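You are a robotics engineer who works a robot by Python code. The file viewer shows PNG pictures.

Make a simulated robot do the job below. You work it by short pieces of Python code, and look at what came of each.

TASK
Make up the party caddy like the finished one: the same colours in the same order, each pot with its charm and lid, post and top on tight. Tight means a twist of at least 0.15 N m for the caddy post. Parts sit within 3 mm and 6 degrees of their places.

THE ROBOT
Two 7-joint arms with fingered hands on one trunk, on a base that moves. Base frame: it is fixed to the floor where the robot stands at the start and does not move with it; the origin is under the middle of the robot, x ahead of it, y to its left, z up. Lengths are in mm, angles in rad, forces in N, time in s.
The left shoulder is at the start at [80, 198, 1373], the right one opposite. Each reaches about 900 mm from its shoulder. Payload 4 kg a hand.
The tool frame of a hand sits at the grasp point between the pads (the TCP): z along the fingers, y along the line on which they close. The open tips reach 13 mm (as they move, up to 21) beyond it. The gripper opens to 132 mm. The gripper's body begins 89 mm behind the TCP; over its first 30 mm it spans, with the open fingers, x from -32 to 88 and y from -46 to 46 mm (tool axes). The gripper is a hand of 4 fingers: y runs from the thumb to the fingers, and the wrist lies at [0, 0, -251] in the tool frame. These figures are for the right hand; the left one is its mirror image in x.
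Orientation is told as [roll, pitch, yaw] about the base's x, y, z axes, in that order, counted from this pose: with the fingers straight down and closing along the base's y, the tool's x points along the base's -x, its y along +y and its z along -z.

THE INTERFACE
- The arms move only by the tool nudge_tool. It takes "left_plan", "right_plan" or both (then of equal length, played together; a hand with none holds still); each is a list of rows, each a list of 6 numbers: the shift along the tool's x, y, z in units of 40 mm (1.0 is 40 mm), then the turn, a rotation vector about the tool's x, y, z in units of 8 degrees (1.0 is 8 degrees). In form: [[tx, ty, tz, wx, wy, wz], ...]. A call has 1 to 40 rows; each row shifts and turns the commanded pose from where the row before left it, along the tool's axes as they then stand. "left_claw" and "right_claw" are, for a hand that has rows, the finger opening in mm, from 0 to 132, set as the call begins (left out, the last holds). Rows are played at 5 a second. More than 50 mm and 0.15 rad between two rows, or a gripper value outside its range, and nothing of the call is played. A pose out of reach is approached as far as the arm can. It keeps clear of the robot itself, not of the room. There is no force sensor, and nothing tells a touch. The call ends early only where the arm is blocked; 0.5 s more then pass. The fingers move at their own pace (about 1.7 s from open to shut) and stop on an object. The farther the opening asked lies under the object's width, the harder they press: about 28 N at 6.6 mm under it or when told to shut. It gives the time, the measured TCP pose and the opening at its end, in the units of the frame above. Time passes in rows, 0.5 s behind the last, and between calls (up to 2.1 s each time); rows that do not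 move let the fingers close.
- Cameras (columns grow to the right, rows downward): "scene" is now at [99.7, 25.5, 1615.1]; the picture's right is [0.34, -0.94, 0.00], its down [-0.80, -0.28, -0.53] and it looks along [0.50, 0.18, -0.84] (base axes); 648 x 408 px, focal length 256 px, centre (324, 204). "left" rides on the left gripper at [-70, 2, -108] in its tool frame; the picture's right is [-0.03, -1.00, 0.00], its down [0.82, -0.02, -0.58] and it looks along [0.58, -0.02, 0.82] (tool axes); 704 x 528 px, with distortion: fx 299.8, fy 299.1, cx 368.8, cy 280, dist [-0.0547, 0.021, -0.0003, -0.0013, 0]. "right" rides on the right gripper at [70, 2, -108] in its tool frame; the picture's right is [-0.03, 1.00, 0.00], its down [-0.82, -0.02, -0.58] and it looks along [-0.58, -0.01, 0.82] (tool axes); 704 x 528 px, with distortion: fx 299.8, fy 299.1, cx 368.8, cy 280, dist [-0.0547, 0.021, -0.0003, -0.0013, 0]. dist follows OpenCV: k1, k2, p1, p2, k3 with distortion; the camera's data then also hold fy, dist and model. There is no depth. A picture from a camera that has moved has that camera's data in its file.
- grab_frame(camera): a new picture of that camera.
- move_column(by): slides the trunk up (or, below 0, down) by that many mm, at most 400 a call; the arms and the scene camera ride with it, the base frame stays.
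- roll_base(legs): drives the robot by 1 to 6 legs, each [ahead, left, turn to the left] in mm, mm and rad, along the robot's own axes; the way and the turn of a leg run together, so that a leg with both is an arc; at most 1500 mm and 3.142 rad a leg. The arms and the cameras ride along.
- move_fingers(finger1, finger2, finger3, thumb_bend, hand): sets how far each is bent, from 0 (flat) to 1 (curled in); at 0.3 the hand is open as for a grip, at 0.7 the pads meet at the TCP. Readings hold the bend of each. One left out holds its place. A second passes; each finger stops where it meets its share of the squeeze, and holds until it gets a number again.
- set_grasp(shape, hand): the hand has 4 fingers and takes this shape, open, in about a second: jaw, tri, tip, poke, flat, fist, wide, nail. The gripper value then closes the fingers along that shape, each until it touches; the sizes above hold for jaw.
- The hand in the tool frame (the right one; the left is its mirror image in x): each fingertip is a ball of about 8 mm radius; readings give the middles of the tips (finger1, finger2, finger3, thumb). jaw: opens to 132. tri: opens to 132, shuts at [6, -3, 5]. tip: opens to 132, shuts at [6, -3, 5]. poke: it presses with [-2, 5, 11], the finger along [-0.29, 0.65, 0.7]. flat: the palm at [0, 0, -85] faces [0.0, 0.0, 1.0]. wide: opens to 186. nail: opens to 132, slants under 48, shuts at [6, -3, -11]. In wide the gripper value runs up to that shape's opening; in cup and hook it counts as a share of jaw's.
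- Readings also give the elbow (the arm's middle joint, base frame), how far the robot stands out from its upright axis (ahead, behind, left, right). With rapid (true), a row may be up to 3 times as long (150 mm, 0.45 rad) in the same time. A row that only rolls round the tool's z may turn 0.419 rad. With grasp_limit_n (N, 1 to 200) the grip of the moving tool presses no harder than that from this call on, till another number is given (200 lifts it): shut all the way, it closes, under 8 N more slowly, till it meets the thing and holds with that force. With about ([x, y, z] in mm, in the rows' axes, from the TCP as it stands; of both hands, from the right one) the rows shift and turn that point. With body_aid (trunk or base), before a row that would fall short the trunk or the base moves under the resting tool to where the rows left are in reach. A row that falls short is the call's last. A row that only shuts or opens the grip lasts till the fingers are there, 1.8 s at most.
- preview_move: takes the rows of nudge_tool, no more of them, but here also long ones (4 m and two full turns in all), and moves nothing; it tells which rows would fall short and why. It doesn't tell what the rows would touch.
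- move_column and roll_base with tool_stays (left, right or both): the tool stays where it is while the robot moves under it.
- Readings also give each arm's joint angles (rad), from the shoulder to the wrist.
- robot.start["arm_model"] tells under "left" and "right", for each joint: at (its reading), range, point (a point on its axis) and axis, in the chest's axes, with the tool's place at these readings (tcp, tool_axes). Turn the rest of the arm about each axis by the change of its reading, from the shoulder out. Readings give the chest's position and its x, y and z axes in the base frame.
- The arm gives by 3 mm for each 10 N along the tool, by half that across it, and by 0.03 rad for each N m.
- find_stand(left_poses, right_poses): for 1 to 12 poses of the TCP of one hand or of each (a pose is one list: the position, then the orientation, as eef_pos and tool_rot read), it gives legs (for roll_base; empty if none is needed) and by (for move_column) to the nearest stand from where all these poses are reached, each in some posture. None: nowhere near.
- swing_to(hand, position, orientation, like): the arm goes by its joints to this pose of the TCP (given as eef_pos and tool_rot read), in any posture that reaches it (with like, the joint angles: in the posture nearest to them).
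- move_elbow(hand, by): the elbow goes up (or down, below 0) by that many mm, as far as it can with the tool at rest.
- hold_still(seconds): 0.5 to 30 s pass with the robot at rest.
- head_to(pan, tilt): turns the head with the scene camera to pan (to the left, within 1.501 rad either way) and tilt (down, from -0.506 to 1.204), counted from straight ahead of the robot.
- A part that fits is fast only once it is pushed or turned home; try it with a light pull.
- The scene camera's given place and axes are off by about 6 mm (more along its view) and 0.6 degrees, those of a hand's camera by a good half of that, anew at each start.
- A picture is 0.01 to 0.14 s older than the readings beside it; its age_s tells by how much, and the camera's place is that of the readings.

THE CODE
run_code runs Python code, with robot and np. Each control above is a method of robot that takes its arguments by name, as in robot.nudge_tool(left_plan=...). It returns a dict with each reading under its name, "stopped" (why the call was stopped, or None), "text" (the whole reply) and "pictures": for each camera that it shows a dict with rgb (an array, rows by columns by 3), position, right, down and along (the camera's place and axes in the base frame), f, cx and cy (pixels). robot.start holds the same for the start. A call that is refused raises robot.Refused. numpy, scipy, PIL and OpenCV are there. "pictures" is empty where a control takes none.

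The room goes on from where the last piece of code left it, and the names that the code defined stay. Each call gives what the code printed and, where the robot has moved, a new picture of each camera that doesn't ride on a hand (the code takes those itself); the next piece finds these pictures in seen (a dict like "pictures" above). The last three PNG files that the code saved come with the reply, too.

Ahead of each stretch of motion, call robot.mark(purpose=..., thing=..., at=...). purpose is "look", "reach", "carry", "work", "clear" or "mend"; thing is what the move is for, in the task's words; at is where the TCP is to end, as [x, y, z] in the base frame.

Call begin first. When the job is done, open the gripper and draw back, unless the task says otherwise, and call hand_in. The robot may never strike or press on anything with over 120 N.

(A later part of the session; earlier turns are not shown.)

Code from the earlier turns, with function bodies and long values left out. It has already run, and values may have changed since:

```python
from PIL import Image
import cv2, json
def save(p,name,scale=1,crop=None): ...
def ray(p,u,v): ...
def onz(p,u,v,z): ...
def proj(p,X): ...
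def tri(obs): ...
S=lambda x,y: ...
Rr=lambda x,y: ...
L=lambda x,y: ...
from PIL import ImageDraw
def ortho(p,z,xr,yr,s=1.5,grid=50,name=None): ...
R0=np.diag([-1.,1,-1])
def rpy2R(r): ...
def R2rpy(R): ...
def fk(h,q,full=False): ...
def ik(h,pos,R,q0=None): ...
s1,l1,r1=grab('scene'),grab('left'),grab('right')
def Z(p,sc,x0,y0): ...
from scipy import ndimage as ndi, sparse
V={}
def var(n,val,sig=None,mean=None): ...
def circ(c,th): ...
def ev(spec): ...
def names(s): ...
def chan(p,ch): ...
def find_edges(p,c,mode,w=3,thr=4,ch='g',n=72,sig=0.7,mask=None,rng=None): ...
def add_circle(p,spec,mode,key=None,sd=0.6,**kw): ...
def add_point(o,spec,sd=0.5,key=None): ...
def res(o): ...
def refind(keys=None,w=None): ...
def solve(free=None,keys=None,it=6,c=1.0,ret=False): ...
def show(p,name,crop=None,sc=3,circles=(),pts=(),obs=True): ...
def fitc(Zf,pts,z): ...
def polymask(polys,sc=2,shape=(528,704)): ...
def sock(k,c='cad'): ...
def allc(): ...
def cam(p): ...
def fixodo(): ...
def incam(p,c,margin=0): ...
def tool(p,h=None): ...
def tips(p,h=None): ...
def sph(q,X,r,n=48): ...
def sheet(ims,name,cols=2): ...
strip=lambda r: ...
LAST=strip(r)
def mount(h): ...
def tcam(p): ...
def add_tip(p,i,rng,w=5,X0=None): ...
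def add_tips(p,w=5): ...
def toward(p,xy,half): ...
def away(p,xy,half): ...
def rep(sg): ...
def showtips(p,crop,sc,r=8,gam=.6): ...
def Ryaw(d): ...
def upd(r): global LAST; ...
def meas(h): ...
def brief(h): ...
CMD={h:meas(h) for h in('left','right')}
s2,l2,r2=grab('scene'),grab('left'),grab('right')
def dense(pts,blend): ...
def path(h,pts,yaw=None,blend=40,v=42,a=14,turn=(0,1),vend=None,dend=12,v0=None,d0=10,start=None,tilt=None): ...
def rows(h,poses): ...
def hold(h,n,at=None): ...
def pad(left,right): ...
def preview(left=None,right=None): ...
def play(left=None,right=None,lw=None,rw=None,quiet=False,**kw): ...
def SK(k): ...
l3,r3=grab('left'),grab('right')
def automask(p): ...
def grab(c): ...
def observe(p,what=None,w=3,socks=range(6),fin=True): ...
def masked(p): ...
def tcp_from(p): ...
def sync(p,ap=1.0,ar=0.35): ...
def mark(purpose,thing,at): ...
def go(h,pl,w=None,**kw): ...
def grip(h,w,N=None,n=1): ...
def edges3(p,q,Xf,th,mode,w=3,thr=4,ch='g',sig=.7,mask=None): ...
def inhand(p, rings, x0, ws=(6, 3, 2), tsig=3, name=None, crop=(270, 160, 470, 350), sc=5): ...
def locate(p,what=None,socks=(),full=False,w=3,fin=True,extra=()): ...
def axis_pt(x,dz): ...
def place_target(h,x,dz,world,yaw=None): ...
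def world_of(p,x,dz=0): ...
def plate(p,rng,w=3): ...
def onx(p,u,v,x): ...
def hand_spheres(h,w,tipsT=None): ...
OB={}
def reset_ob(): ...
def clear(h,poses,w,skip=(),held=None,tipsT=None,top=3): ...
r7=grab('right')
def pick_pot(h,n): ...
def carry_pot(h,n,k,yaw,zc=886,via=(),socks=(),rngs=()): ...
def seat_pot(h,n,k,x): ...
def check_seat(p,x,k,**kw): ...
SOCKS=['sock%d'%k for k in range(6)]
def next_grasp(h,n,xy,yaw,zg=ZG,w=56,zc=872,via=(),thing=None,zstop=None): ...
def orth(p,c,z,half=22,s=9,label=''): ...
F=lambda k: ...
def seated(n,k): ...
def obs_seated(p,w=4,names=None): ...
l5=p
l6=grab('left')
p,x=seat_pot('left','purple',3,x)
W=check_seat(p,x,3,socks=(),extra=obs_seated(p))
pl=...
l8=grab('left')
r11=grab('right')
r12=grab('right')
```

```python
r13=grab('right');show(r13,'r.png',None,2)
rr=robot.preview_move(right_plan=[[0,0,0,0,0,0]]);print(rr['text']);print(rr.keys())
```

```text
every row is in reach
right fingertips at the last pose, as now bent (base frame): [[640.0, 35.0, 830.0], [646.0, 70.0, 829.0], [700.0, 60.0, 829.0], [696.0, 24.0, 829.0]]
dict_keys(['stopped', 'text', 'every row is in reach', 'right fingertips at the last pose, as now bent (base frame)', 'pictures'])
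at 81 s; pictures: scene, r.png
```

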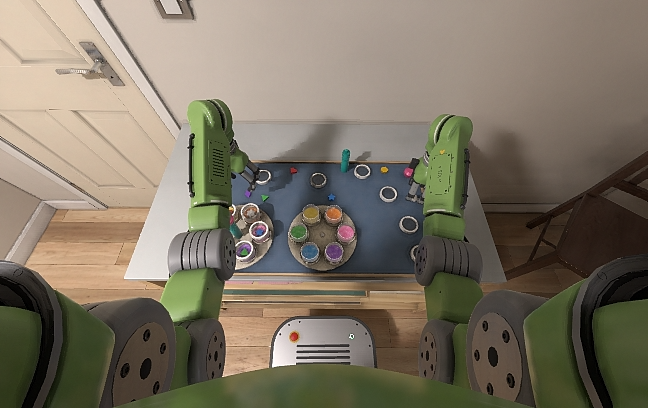

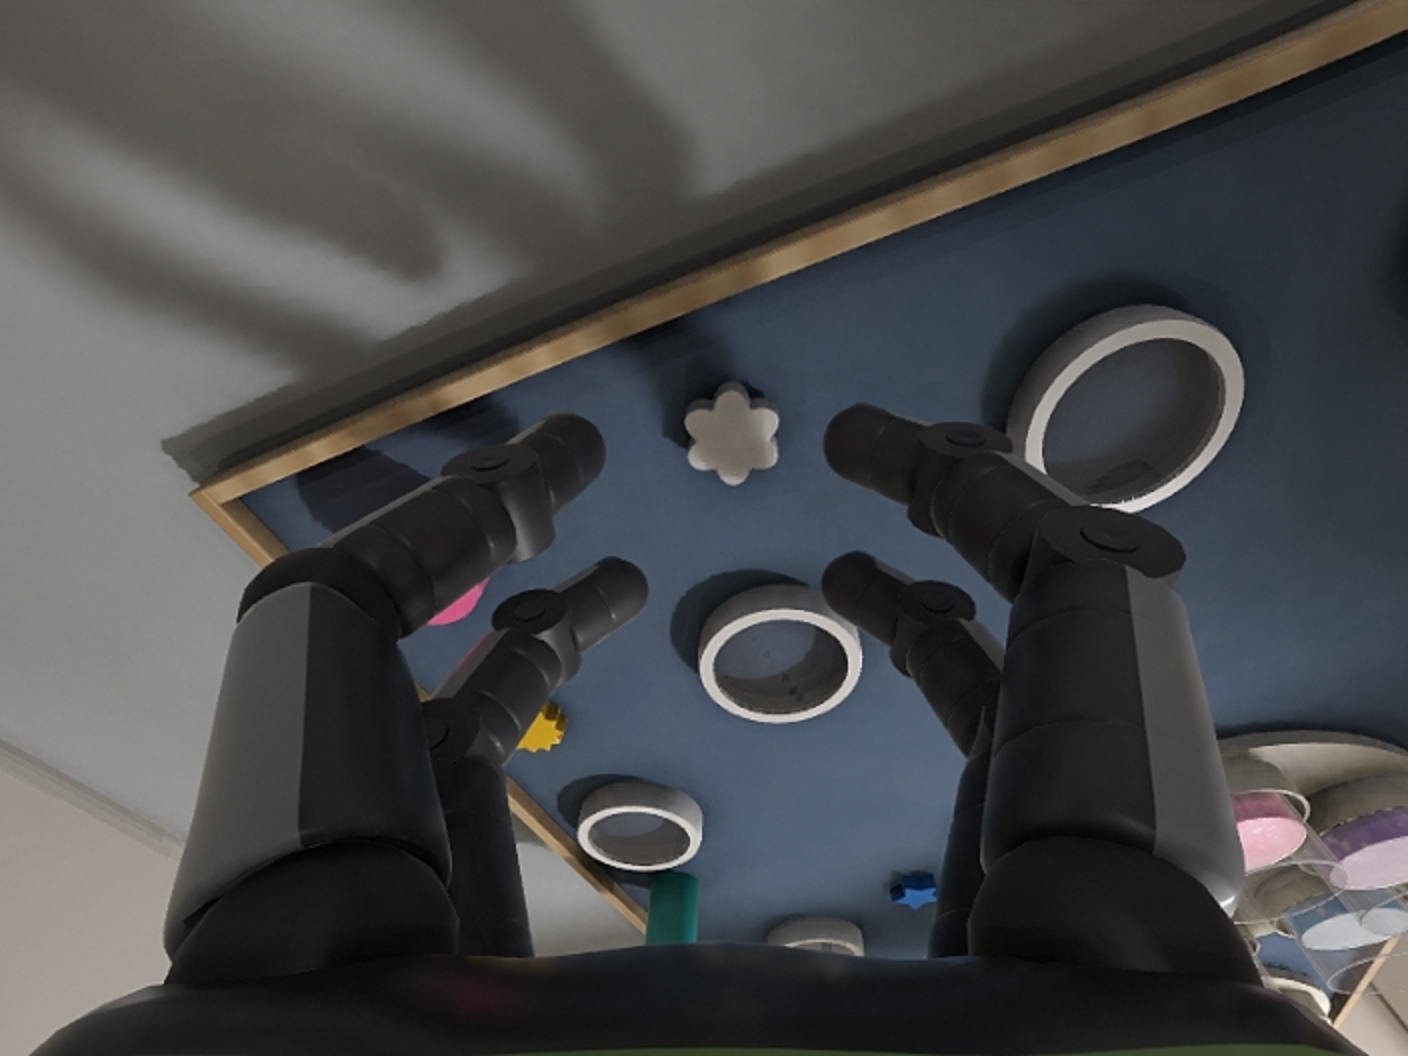

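```python
def poly(vs,n=120):
    vs=np.array(vs,float);vs=np.r_[vs,vs[:1]];s=np.r_[0,np.cumsum(np.linalg.norm(np.diff(vs,axis=0),axis=1))];t=(np.arange(n)+.5)*s[-1]/n
    return np.stack([np.interp(t,s,vs[:,0]),np.interp(t,s,vs[:,1])],1)
pol=lambda r,a:np.stack([r*np.cos(a),r*np.sin(a)],1)
aa=np.linspace(0,2*np.pi,361)[:-1]
tt=np.linspace(0,2*np.pi,200)[:-1]
SH=dict(tria=poly(pol(np.full(3,14.2),np.arange(3)*2*np.pi/3)),diam=poly([(14.2,0),(0,9.9),(-14.2,0),(0,-9.9)]),
 star=poly(pol(np.tile([13.5,6.9],5),np.arange(10)*np.pi/5)),sun=poly(pol(np.tile([13.2,10.3],12),np.arange(24)*np.pi/12),168),
 flower=poly(pol(9.6+3.6*abs(np.cos(3*aa)),aa)),
 heart=poly(np.stack([(13*np.cos(tt)-5*np.cos(2*tt)-2*np.cos(3*tt)-np.cos(4*tt)+2.5),16*np.sin(tt)**3],1)*.8))
def normals(S_):
    t=np.roll(S_,-1,0)-np.roll(S_,1,0);n=np.stack([t[:,1],-t[:,0]],1);n/=np.linalg.norm(n,axis=1)[:,None]
    area=np.sum(S_[:,0]*np.roll(S_[:,1],-1)-S_[:,1]*np.roll(S_[:,0],-1));return n*np.sign(area)
from scipy.optimize import minimize
def fit_charm(p,n,c,ang,z,q=None,search=3,dang=12,ret=False,sig=22,s=12,half=22):
    # top face in a view resampled onto the plane z (world axes)
    q=q or cam(p);g=np.arange(-half,half,1/s)+.5/s;X,Y=np.meshgrid(c[0]-g,c[1]-g,indexing='ij')
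    uv=proj(q,np.stack([X.ravel(),Y.ravel(),np.full(X.size,z)],1)).astype(np.float32)
    im=cv2.remap(p['rgb'],uv[:,0].reshape(X.shape),uv[:,1].reshape(X.shape),cv2.INTER_CUBIC).astype(np.float32)
    m=int(half*s);col=np.median(im[m-3*s:m+3*s,m-3*s:m+3*s].reshape(-1,3),0)
    sim=np.exp(-((im-col)**2).sum(2)/(2*sig**2*3));S_=SH[n];N=normals(S_)
    def pts(x,off):
        a=np.radians(x[2]);Rm=np.array([[np.cos(a),-np.sin(a)],[np.sin(a),np.cos(a)]]);return (S_+off*N)@Rm.T+x[:2]
    def cost(x,im_,off):
        f=lambda P_:ndi.map_coordinates(im_,[(half-(P_[:,0]-c[0]))*s-.5,(half-(P_[:,1]-c[1]))*s-.5],order=1)
        return -(f(pts(x,-off))-f(pts(x,off))).mean()
    s1_=ndi.gaussian_filter(sim,s*.6);s2_=ndi.gaussian_filter(sim,s*.3)
    G=[np.array([c[0]+a,c[1]+b,ang+d]) for a in np.arange(-search,search+.1,1) for b in np.arange(-search,search+.1,1) for d in np.arange(-dang,dang+.1,4)]
    x=min(G,key=lambda x:cost(x,s1_,1.0))
    o=minimize(cost,x,args=(s2_,.6),method='Nelder-Mead',options=dict(initial_simplex=np.r_[[x],x+np.diag([.5,.5,2])],xatol=.02,fatol=1e-5));x=o.x
    I=Image.fromarray((255*(np.clip(im,0,255)/255)**.8).astype(np.uint8));d=ImageDraw.Draw(I);P_=pts(x,0);P_=np.r_[P_,P_[:1]]
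    d.line([((half-(b-c[1]))*s,(half-(a-c[0]))*s) for a,b in P_],fill=(255,255,0));d.text((4,4),'%s p%d %.1f %.1f a%.1f q%.2f'%(n,p['id'],*x,-o.fun),fill=(255,255,255))
    print('charm',n,'p',p['id'],x,'q %.2f'%-o.fun)
    return x,I
r13['st']=dict(r12['st'],right_fingertips=[[17.8,27.1,5.3],[-17.9,27.6,5.5],[-17.9,-27.3,5.5],[18.3,-29.9,5.5]]);r13['mask']=automask(r13);r13['nomount']=r12['nomount']=True
locate(r13);locate(r11)
k8=[add_circle(l8,(sock(k,'fin'),'zfl','Rli'),'+',w=3,thr=5,ch='min') for k in(0,5)];locate(l8,extra=k8);locate(l6);solve(it=2)
ANG=dict(tria=58,diam=32.5,star=7,heart=-17,flower=19.5,sun=8)
ims=[]
for p,n in((r13,'flower'),(r11,'flower'),(r11,'sun'),(r7,'star'),(l8,'diam'),(l3,'diam'),(l3,'tria'),(l5,'heart'),(r1,'heart')):
    ims.append(fit_charm(p,n,V[n],ANG[n],796,dang=16,s=9)[1])
for p,n,k in((l8,'flower',5),(l8,'heart',0),(l1,'sun',2)): ims.append(fit_charm(p,n,F(k),8.6,824,s=9)[1])
sheet(ims,'s.png',4);print(F(5),F(0),F(2),np.degrees(V['fina']),np.degrees(V['cada']),V['zt'])
sync(r13);sync(l8)
```

```text
pic 30 corr [ 1.55 -0.79 -0.08  0.11  0.91 -1.07] +- [0.3  0.29 0.16] n 195 med|r| 0.08
pic 28 corr [-0.2  -0.54  0.6   0.03 -0.88 -1.39] +- [0.33 0.31 0.18] n 195 med|r| 0.07
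pic 27 corr [ 0.19 -1.36 -1.09 -0.93 -1.36 -1.35] +- [0.12 0.17 0.12] n 201 med|r| 0.17
pic 24 corr [-0.46 -1.18  0.36  0.86 -0.74 -1.44] +- [0.26 0.29 0.11] n 144 med|r| 0.08
charm flower p 30 [668.08  41.63  21.61] q 0.32
charm flower p 28 [668.49  41.75  19.15] q 0.77
charm sun p 28 [769.48 141.42  15.56] q 0.48
charm star p 14 [628.32 310.66   9.3 ] q 0.59
charm diam p 27 [599.21 589.54  33.46] q 0.67
charm diam p 9 [599.34 589.91  33.5 ] q 0.77
charm tria p 9 [593.08 530.73  57.83] q 0.63
charm heart p 22 [714.16 460.59 -26.39] q 0.37
charm heart p 5 [714.65 460.08 -25.27] q 0.28
charm flower p 27 [516.3  545.84   8.41] q 0.46
charm heart p 27 [505.9  615.9    8.37] q 0.40
charm sun p 4 [385.88 597.47   8.14] q 0.44
[516.49 546.25] [506.29 615.58] [386.21 597.92] [8.37] [8.39] [788.01]
sync right seen-cmd [ 0.59 -0.49 -0.67] read-cmd [-0.7 -0.9  0.2] rot [0.27 0.08 0.15]
sync left seen-cmd [ 0.05 -0.08  0.  ] read-cmd [ 1.07 -0.47 -2.1 ] rot [ 0.07  0.15 -0.18]
at 81 s; pictures: s.png
```

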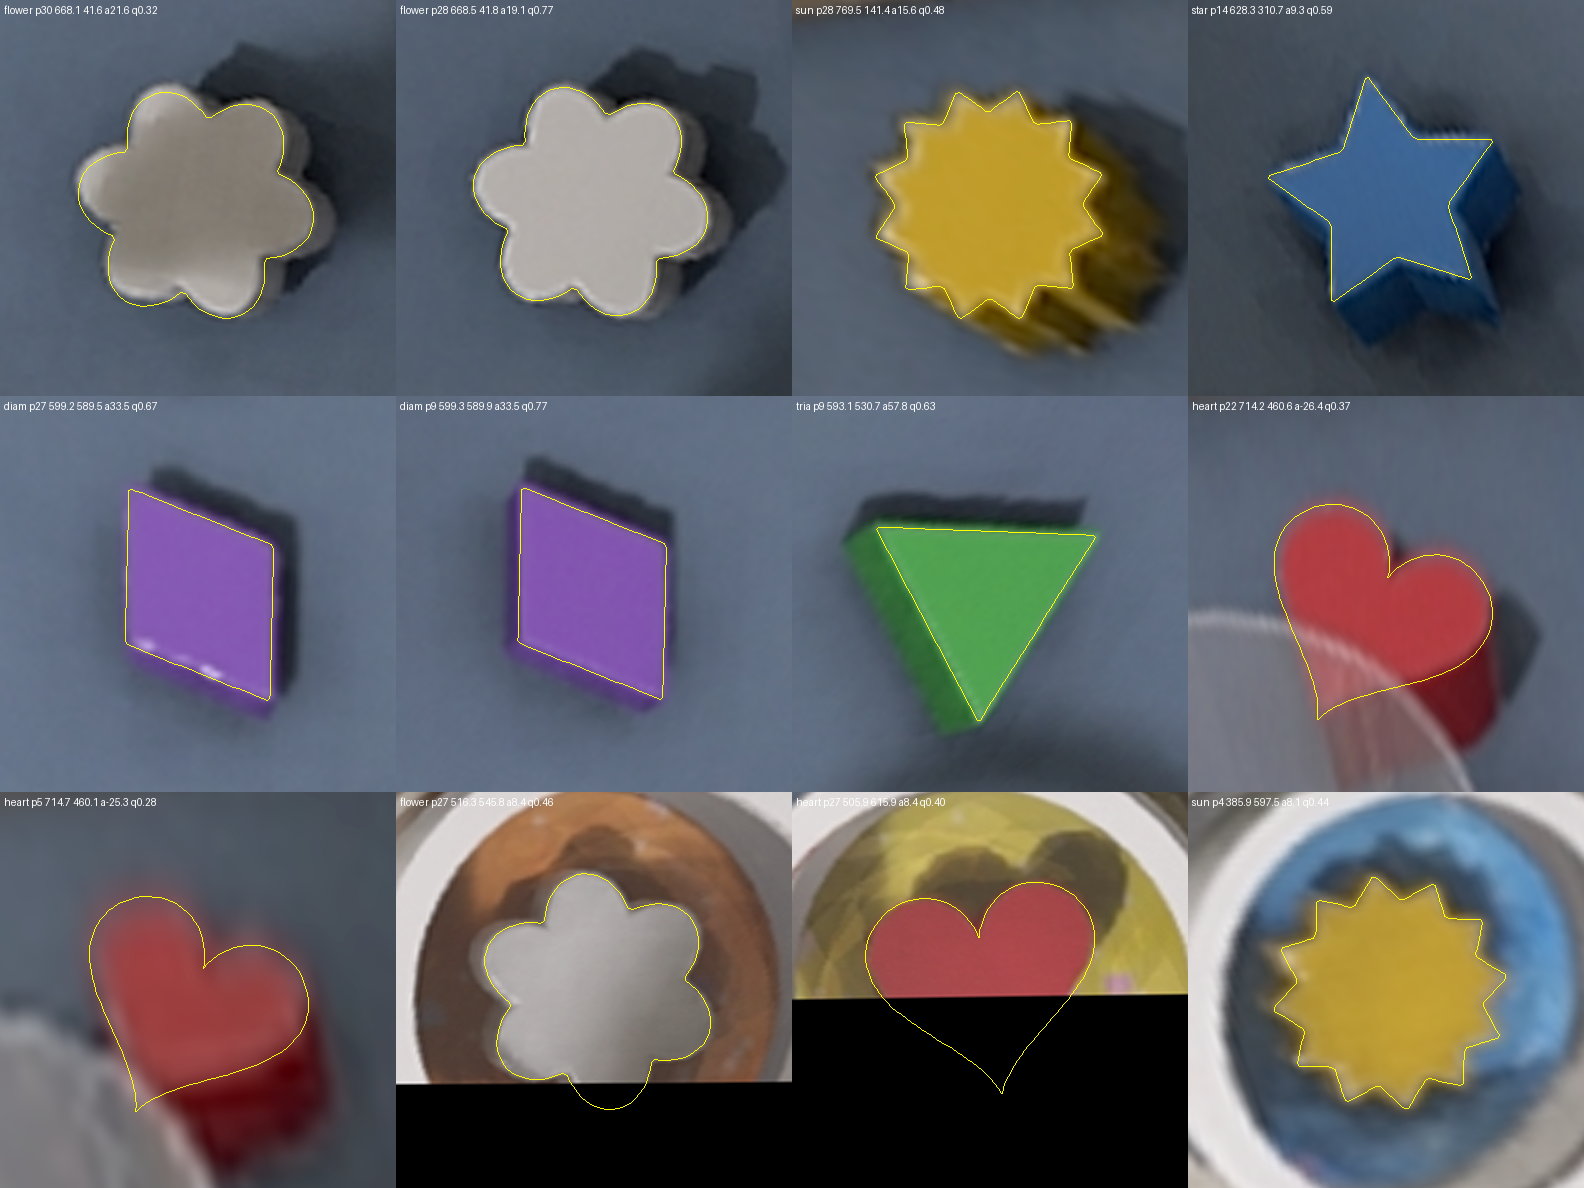

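```python
for n,v_ in dict(flower=(668.5,41.7,19.2),sun=(769.5,141.4,15.5),star=(628.3,310.7,9.3),diam=(599.25,589.7,33.5),tria=(593.1,530.7,57.8),heart=(714.3,460.4,-26)).items(): V[n]=np.array(v_[:2]);ANG[n]=v_[2];OB[n]=(*V[n],14,796)
ZC=801.3
def pinch_tcp(h,xy,yaw,z,dy=0): return np.array([*xy,z])-Ryaw(yaw)@[18 if h=='right' else -18,dy,0]
T=pinch_tcp('right',V['flower'],79.2,ZC,-1.2);mark('reach','flower charm',T)
pl=path('right',[T+[0,0,14],T],79.2,blend=8,v=14,a=8,vend=5,dend=6);print(clear('right',pl,42))
go('right',pl)
r14=grab('right')
grip('right',0,5)
r15=grab('right')
sheet([show(r14,None,(270,160,470,330),4),show(r15,None,(270,160,470,330),4)],'r.png')
```

```text
[('flower', 5.8), ('lidC', 13.0), ('knob', 19.3)]
right t=82.1 pos [669.4  58.8 802.9] err [-1.29 -0.81  1.6 ] rpy [-0.06  0.23 79.24] rerr [-0.24 -0.01  0.04] w 37.1 q [ 0.19  0.01  0.92  0.81  2.38  2.16 -0.59] chest z 1278.2
   tips [[18.3, 25.5, 4.8], [-18.1, 25.7, 4.7], [-18.4, -24.9, 5.1], [17.4, -26.0, 5.4]]
right t=83.4 pos [669.5  58.8 802.9] err [-1.19 -0.81  1.6 ] rpy [-0.06  0.23 79.24] rerr [-0.24 -0.01  0.04] w 19.4 q [ 0.19  0.01  0.92  0.81  2.38  2.16 -0.59] chest z 1278.2
   tips [[17.8, 19.7, 5.0], [-17.9, 12.6, 5.0], [-17.9, -12.8, 5.6], [18.2, -20.3, 5.0]]
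at 83 s; pictures: scene, r.png
```

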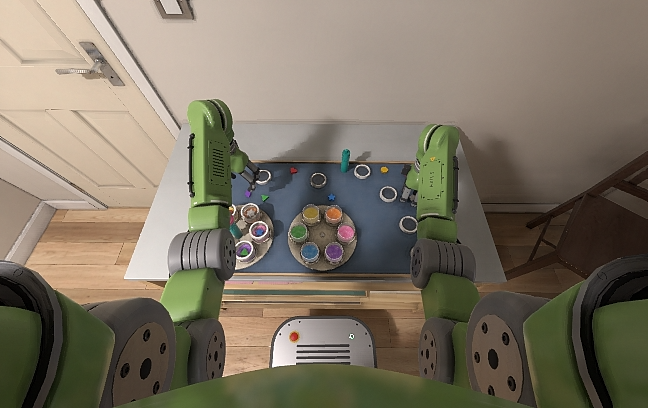

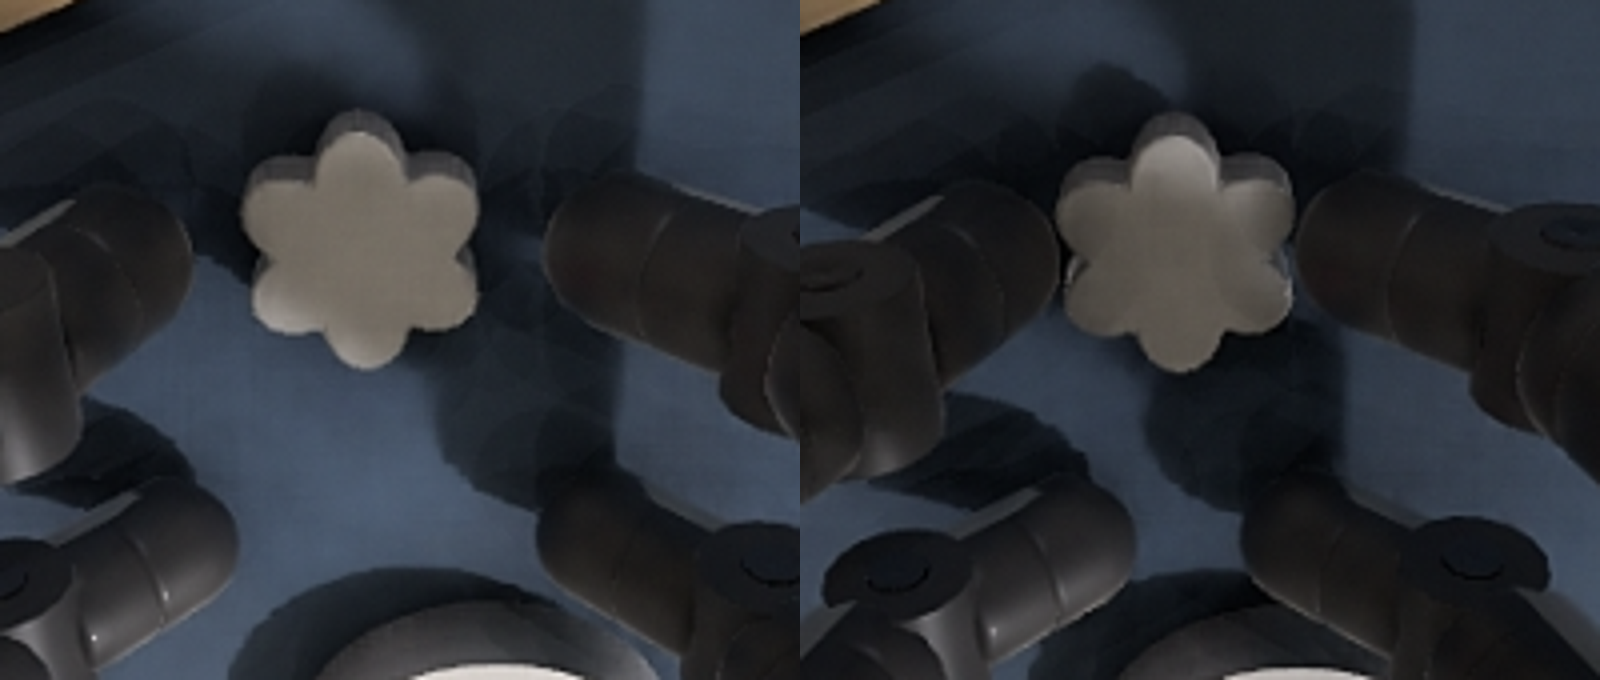

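```python
def handcam(p):
    # the picture's camera in a frame with the TCP at the origin, turned like the hand at yaw 0, z up
    q=tcam(p);o=dict(q)
    for k in('position','right','down','along'): o[k]=R0@q[k]
    return o
def charm_inhand(p,n,ang_rel,z=-5.3,c=None):
    c=np.array([-18 if p['cam']=='right' else 18,0.]) if c is None else c
    return fit_charm(p,n,c,ang_rel,z,q=handcam(p),s=10)
def rot2(a): a=np.radians(a);return np.array([[np.cos(a),-np.sin(a)],[np.sin(a),np.cos(a)]])
r16=grab('right');xh,I0=charm_inhand(r16,'flower',19.2-79.2)
def POT(n): return V['S'+n].copy()
def carry_charm(h,n,pot,xh,yaw_near,sym,zh=858,zc=870,via=()):
    yaw=8.4-xh[2];yaw+=sym*np.round((yaw_near-yaw)/sym)
    T=np.r_[POT(pot)-rot2(yaw)@xh[:2],zh];mark('carry','%s charm into the %s pot'%(n,pot),[*T[:2],849]);OB.pop(n,None)
    pl=path(h,[[*CMD[h][0][:2],zc]]+[[*v_,zc] for v_ in via]+[[*T[:2],zc],T],yaw,blend=[(35,40)]+[80]*len(via)+[(45,12)],turn=(25,-12),v0=8,d0=16,v=38,a=11)
    c=clear(h,pl,24,skip=['plate']);print(c,'yaw',yaw);assert c[0][1]>3
    go(h,pl)
    return grab(h)
p=carry_charm('right','flower','orange',xh,68,60)
xh2,I1=charm_inhand(p,'flower',xh[2]);locate(p,extra=obs_seated(p));sync(p)
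sheet([I0,I1],'s.png');show(p,'r.png',None,2)
```

```text
charm flower p 33 [-18.42   0.63 -60.84] q 0.51
[('orange', 9.0), ('yellow', 9.3), ('lidC', 10.7)] yaw 69.24192671166006
right t=86.7 pos [559.9 314.2 858.4] err [-0.45  2.76  0.4 ] rpy [ 0.06 -0.17 69.21] rerr [ 0.18 -0.01 -0.03] w 0.0 q [-0.43 -0.14  1.03  1.06  2.12  2.55 -0.07] chest z 1275.3
   tips [[18.7, 7.1, 6.0], [-18.0, 5.9, 5.6], [-17.6, -6.3, 7.0], [18.0, -4.8, 4.3]]
charm flower p 34 [-17.28   2.21 -61.45] q 0.16
pic 34 corr [ 0.46  0.35  0.75 -0.68 -1.45  0.2 ] +- [0.09 0.09 0.06] n 318 med|r| 0.2
sync right seen-cmd [-0.11  1.81  2.17] read-cmd [-0.45  2.76  0.4 ] rot [ 0.13 -0.03 -0.07]
at 87 s; pictures: scene, s.png, r.png
```

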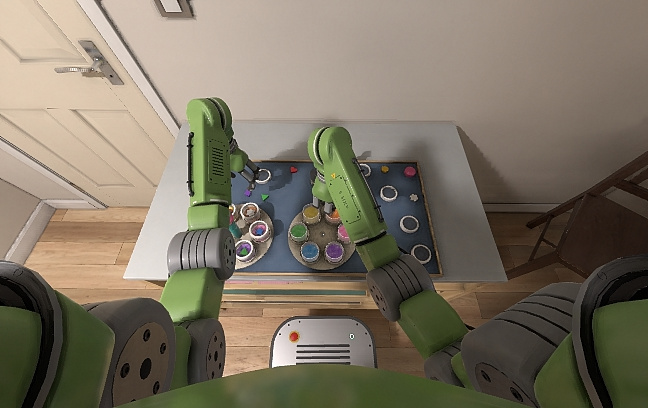

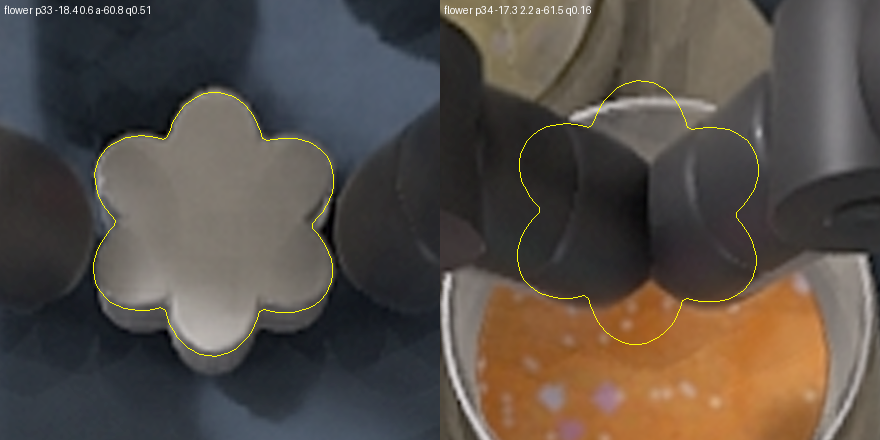

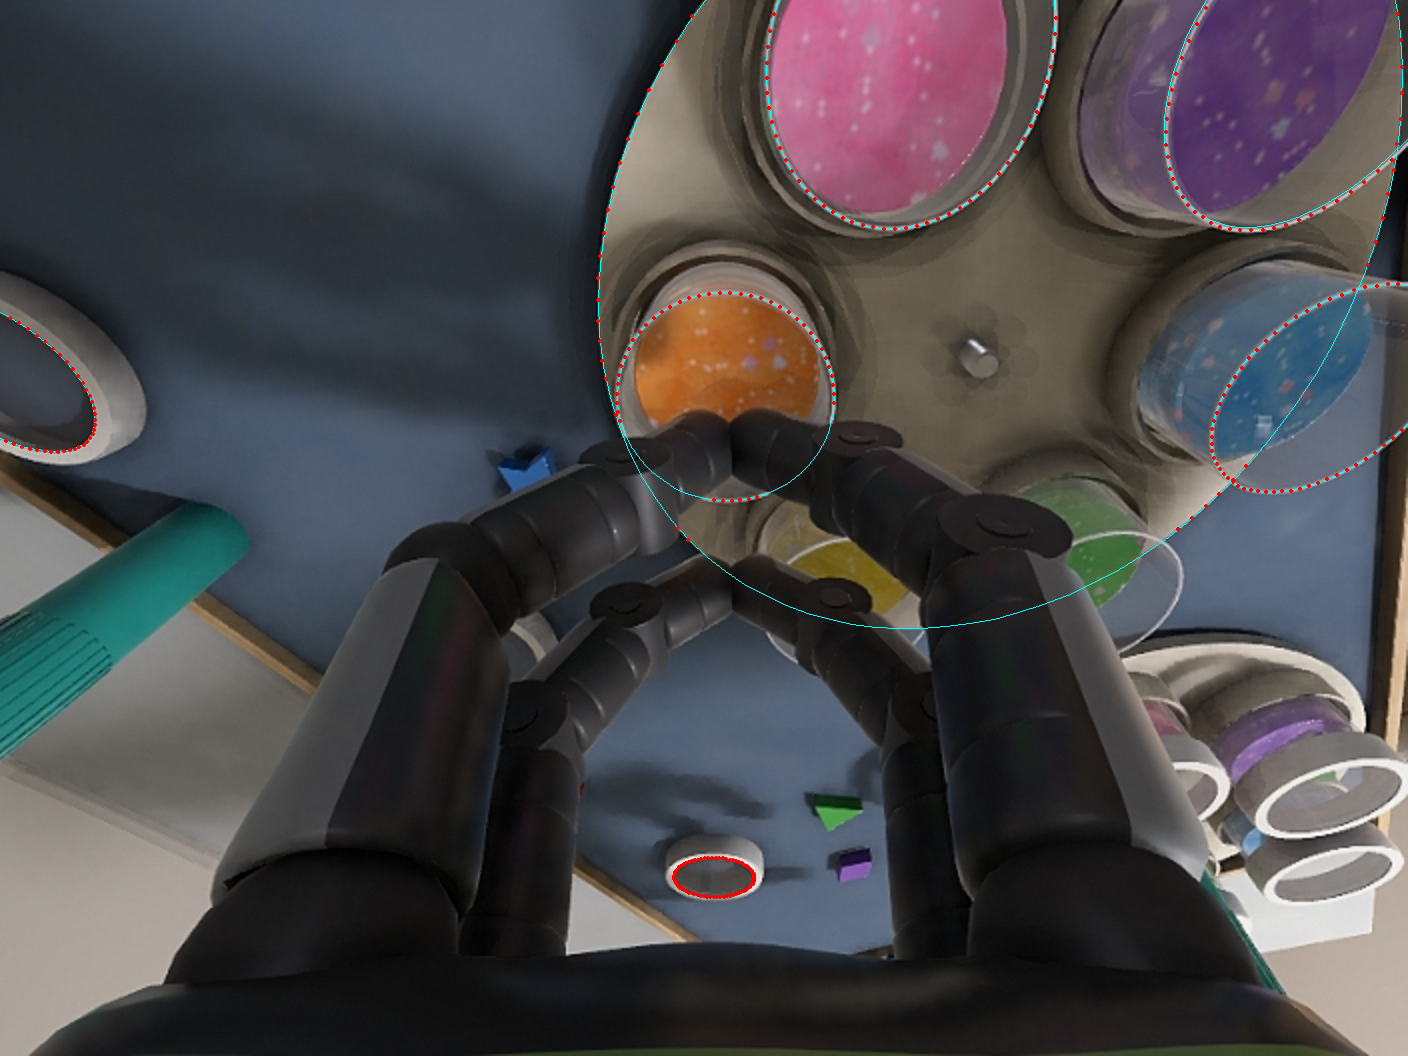

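```python
r17=p
for q_ in(r14,r15,r16):
    locate(q_);print(tcp_from(q_)[0],q_['position'])
s3=grab('scene')
sheet([show(s2,None,(385,160,435,215),12,pts=[[*V['flower'],796]],obs=False),show(s3,None,(385,160,435,215),12,pts=[[*V['flower'],796]],obs=False)],'s.png')
sheet([showtips(q_,(290,180,440,300),5) for q_ in(r14,r15,r16,r17)],'r.png')
```

```text
pic 31 corr [-0.54  0.16  0.09 -0.01 -1.81  0.58] +- [0.23 0.24 0.13] n 172 med|r| 0.07
[670.92  59.01 803.12] [655.2  -8.5 911.5]
pic 32 corr [-0.46 -0.15  0.46  0.21 -1.91  0.31] +- [0.24 0.24 0.13] n 168 med|r| 0.07
[670.87  58.87 802.64] [655.2  -8.6 911.5]
pic 33 corr [-0.46 -0.15  0.46  0.2  -1.9   0.32] +- [0.24 0.24 0.13] n 168 med|r| 0.07
[670.88  58.87 802.64] [655.2  -8.6 911.5]
at 87 s; pictures: s.png, r.png
```

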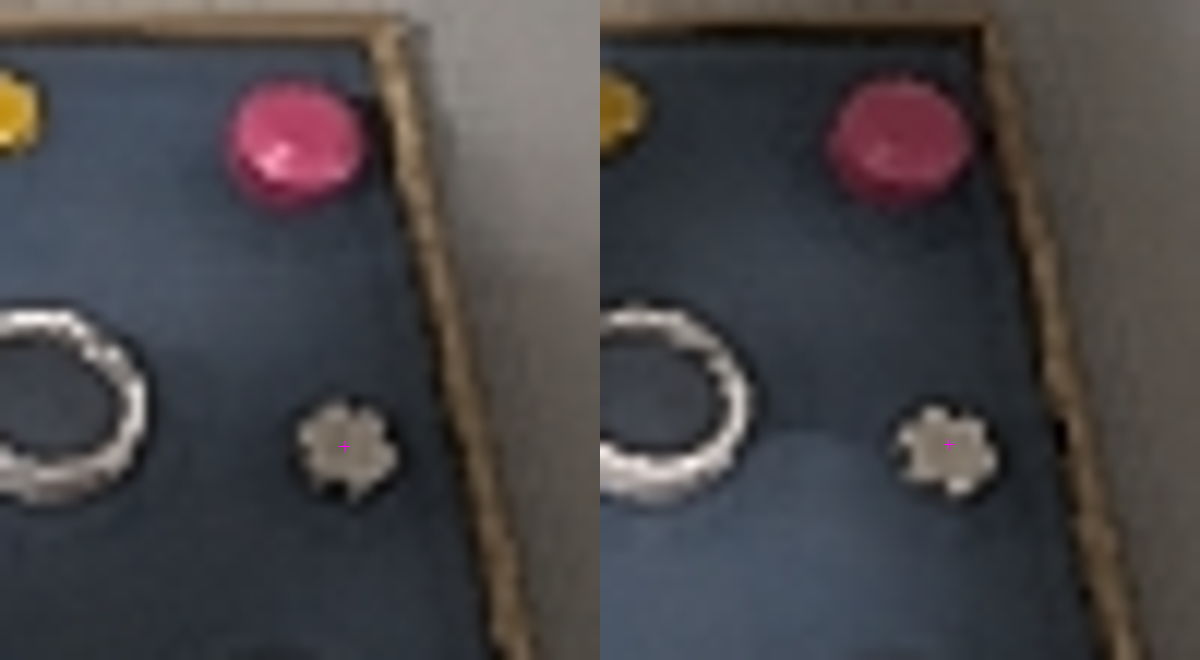

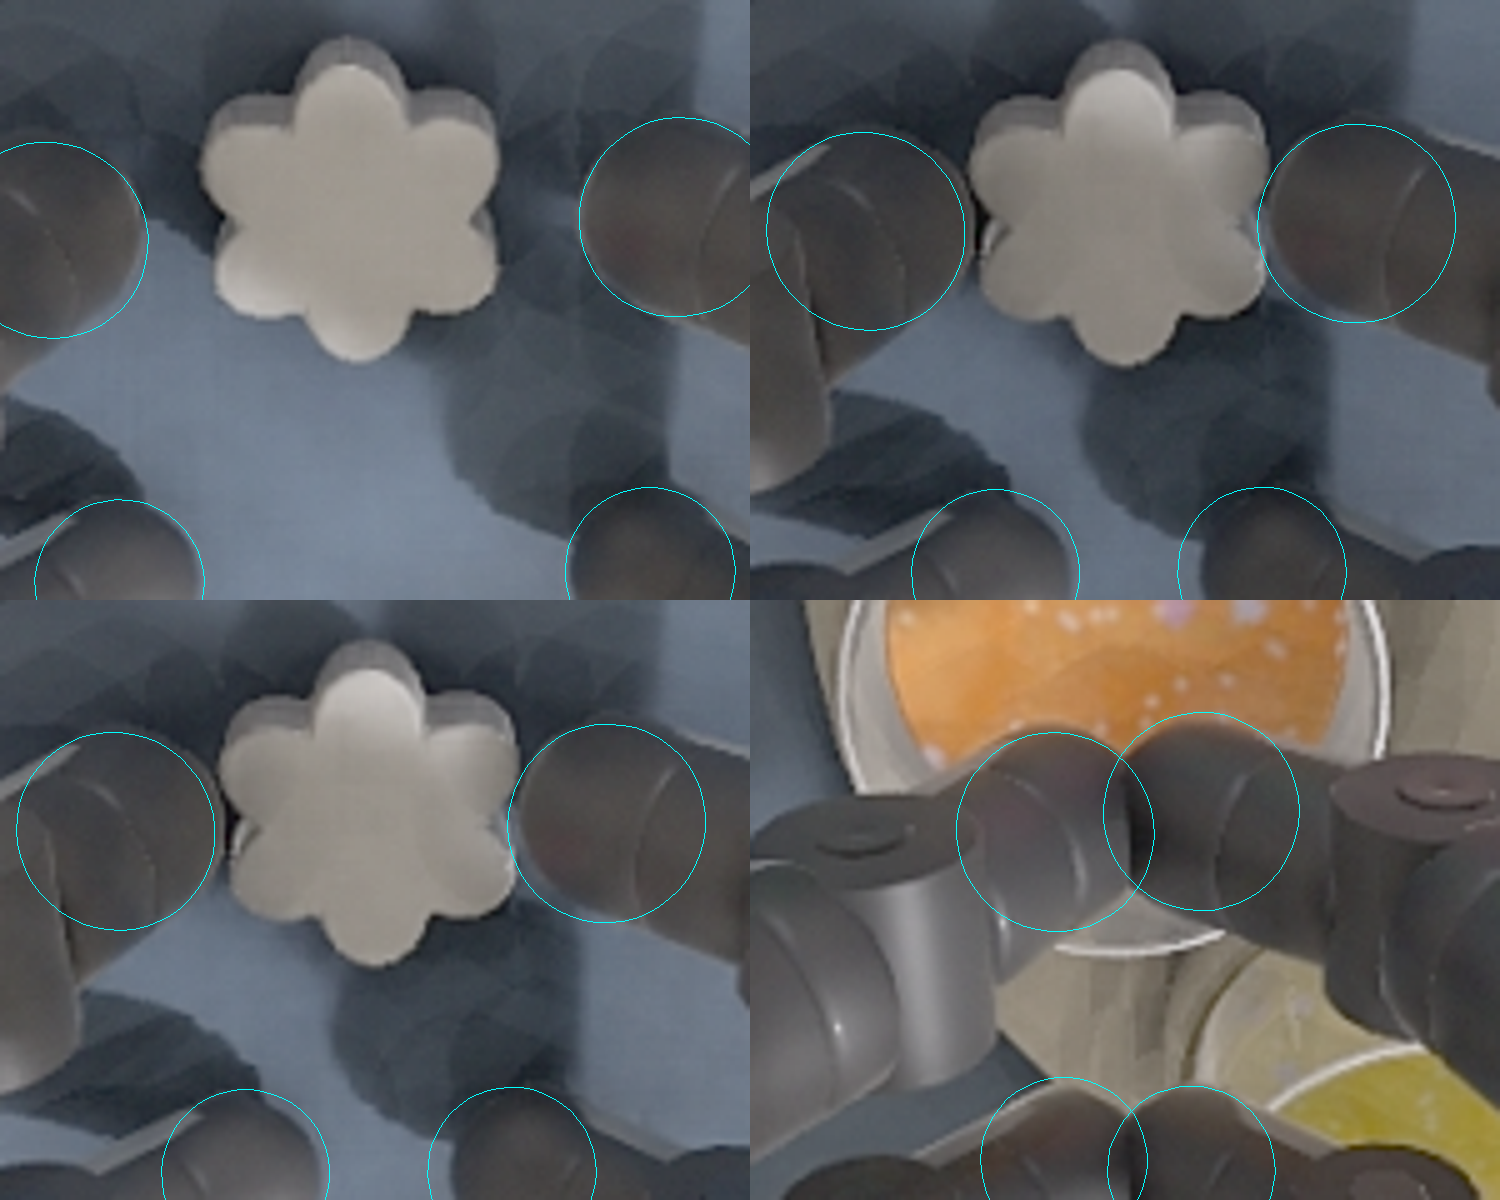

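```python
OB['flower']=(*V['flower'],14,796)
T=pinch_tcp('right',V['flower'],79.2,845);mark('mend','flower charm',T)
pl=path('right',[[*(CMD['right'][0][:2]+[25,-55]),868],T],79.2,blend=50);print(clear('right',pl,40))
go('right',pl,100,grasp_limit_n=200)
r=upd(robot.set_grasp(shape='nail',hand='right'));brief('right')
p=grab('right');locate(p);sync(p);x,I=fit_charm(p,'flower',V['flower'],19,796,search=5,dang=30);I.save('s.png');show(p,'r.png',None,2)
```

```text
[('yellow', 11.2), ('orange', 11.3), ('pink', 25.5)]
right t=89.7 pos [670.7  57.9 844.3] err [-1.17 -1.48 -0.7 ] rpy [ 0.11  0.23 79.3 ] rerr [-0.2   0.16  0.1 ] w 96.8 q [ 0.2   0.    1.    0.83  2.28  2.33 -0.71] chest z 1276.5
   tips [[17.7, 57.7, 4.8], [-18.1, 58.5, 5.5], [-18.4, -57.3, 4.9], [17.5, -58.6, 5.0]]
right t=90.6 pos [670.6  58.  844.3] err [-1.27 -1.38 -0.7 ] rpy [ 0.11  0.23 79.3 ] rerr [-0.2   0.16  0.1 ] w 129.9 q [ 0.2   0.    1.    0.83  2.28  2.33 -0.71] chest z 1276.5
   tips [[17.9, 74.6, 5.0], [-17.7, 73.5, 5.1], [-17.2, -74.0, 4.9], [18.1, -72.8, 5.0]]
pic 36 corr [ 0.44  0.73 -0.1  -0.47  0.62  0.16] +- [0.3  0.3  0.15] n 196 med|r| 0.07
sync right seen-cmd [ 0.16 -2.04 -1.23] read-cmd [-1.27 -1.38 -0.7 ] rot [-0.16  0.13 -0.04]
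charm flower p 36 [666.38  42.2   19.04] q 0.49
at 91 s; pictures: scene, s.png, r.png
```

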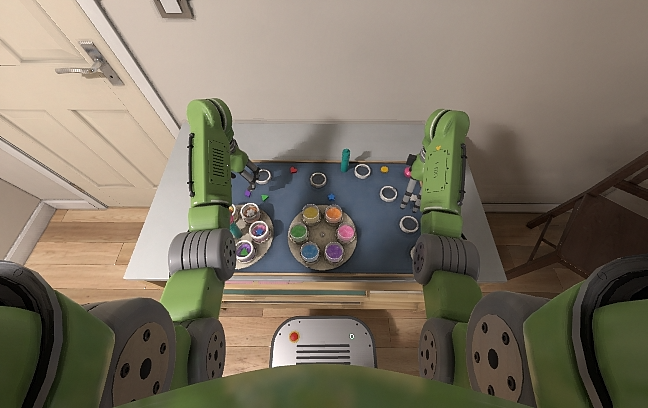

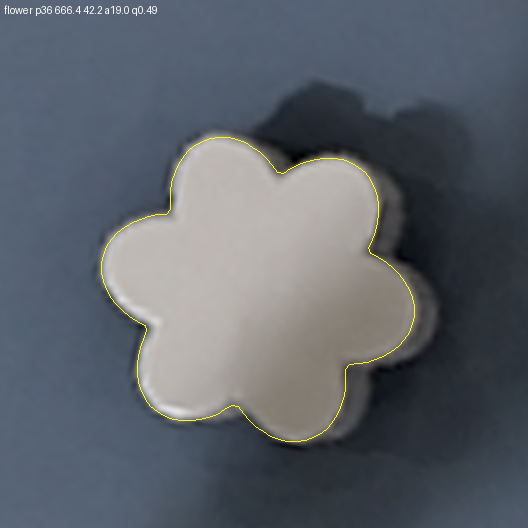

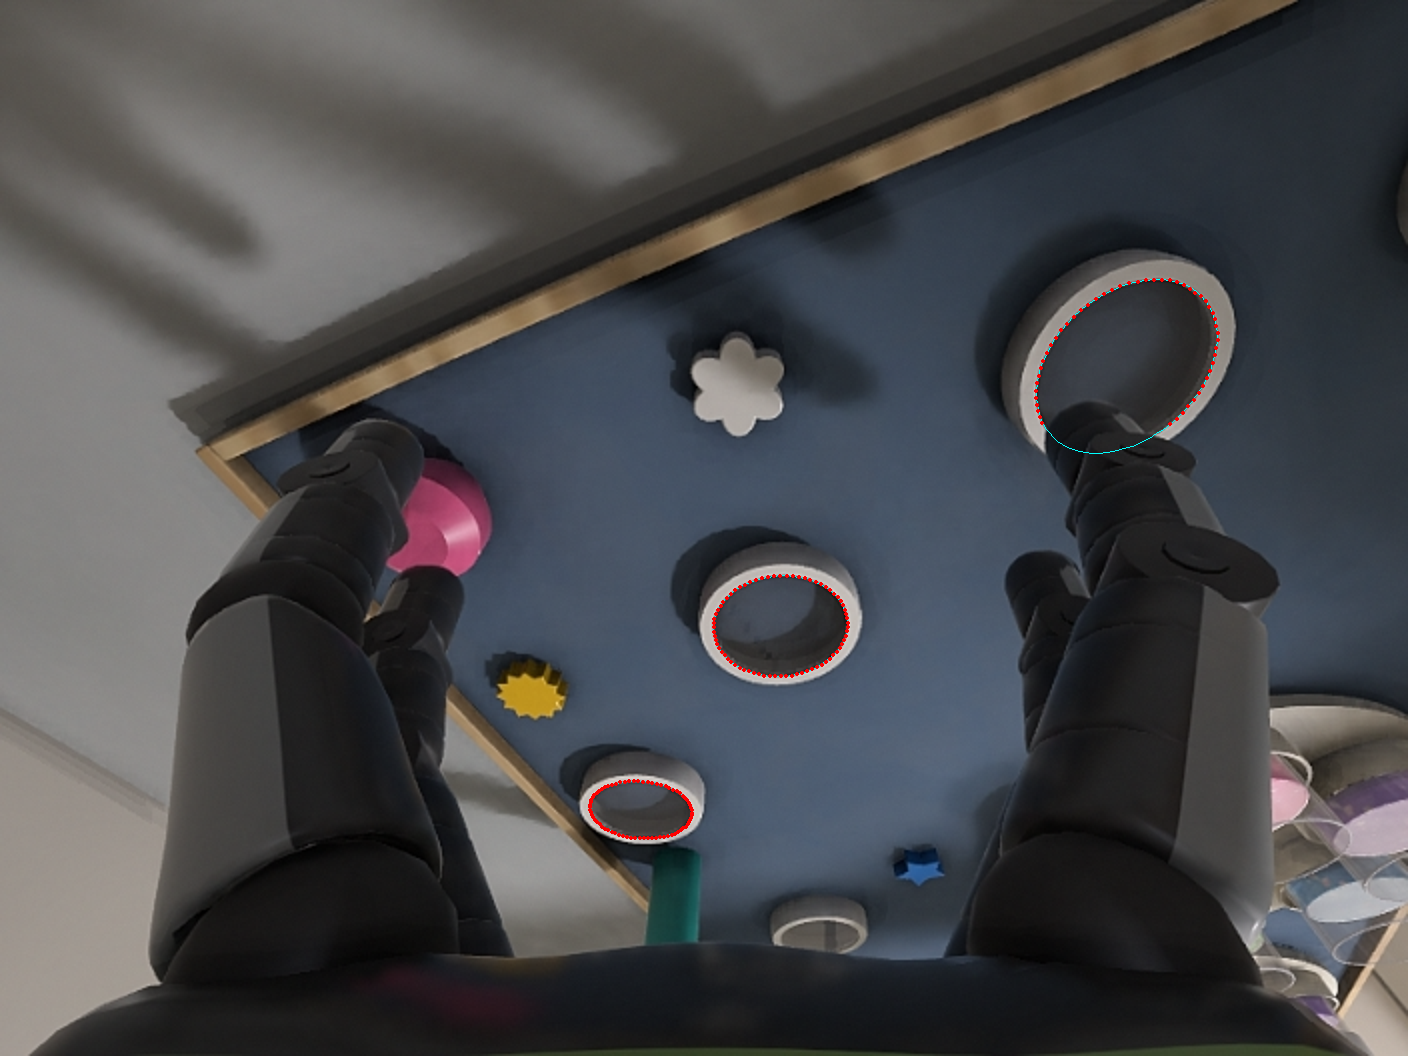

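```python
V['flower']=x[:2].copy();ANG['flower']=x[2];OB['flower']=(*V['flower'],14,796)
T=pinch_tcp('right',V['flower'],79.1,812)
pl=path('right',[T],79.1,v=4.5,a=2);print(len(pl))
go('right',pl,36);print(LAST['right_bend'])
p=grab('right');locate(p);sync(p);show(p,'r.png',(200,150,540,400),4.5);showtips(p,(270,170,470,330),6).save('s.png')
```

```text
8
right t=92.7 pos [669.3  60.9 811.6] err [-0.48  1.02 -0.4 ] rpy [ 0.11  0.23 79.3 ] rerr [-0.2   0.16  0.2 ] w 42.0 q [ 0.19  0.01  0.91  0.86  2.34  2.23 -0.63] chest z 1276.5
   tips [[17.9, 25.4, -11.8], [-17.4, 23.8, -10.5], [-18.6, -24.1, -11.0], [17.8, -32.3, -8.1]]
[0.65, 0.65, 0.65, 0.44]
pic 37 corr [ 0.56  1.11  0.02 -0.54 -0.13  0.45] +- [0.25 0.25 0.13] n 191 med|r| 0.08
sync right seen-cmd [ 0.35  0.43 -0.13] read-cmd [-0.48  1.02 -0.4 ] rot [-0.17  0.14  0.07]
at 93 s; pictures: scene, r.png, s.png
```

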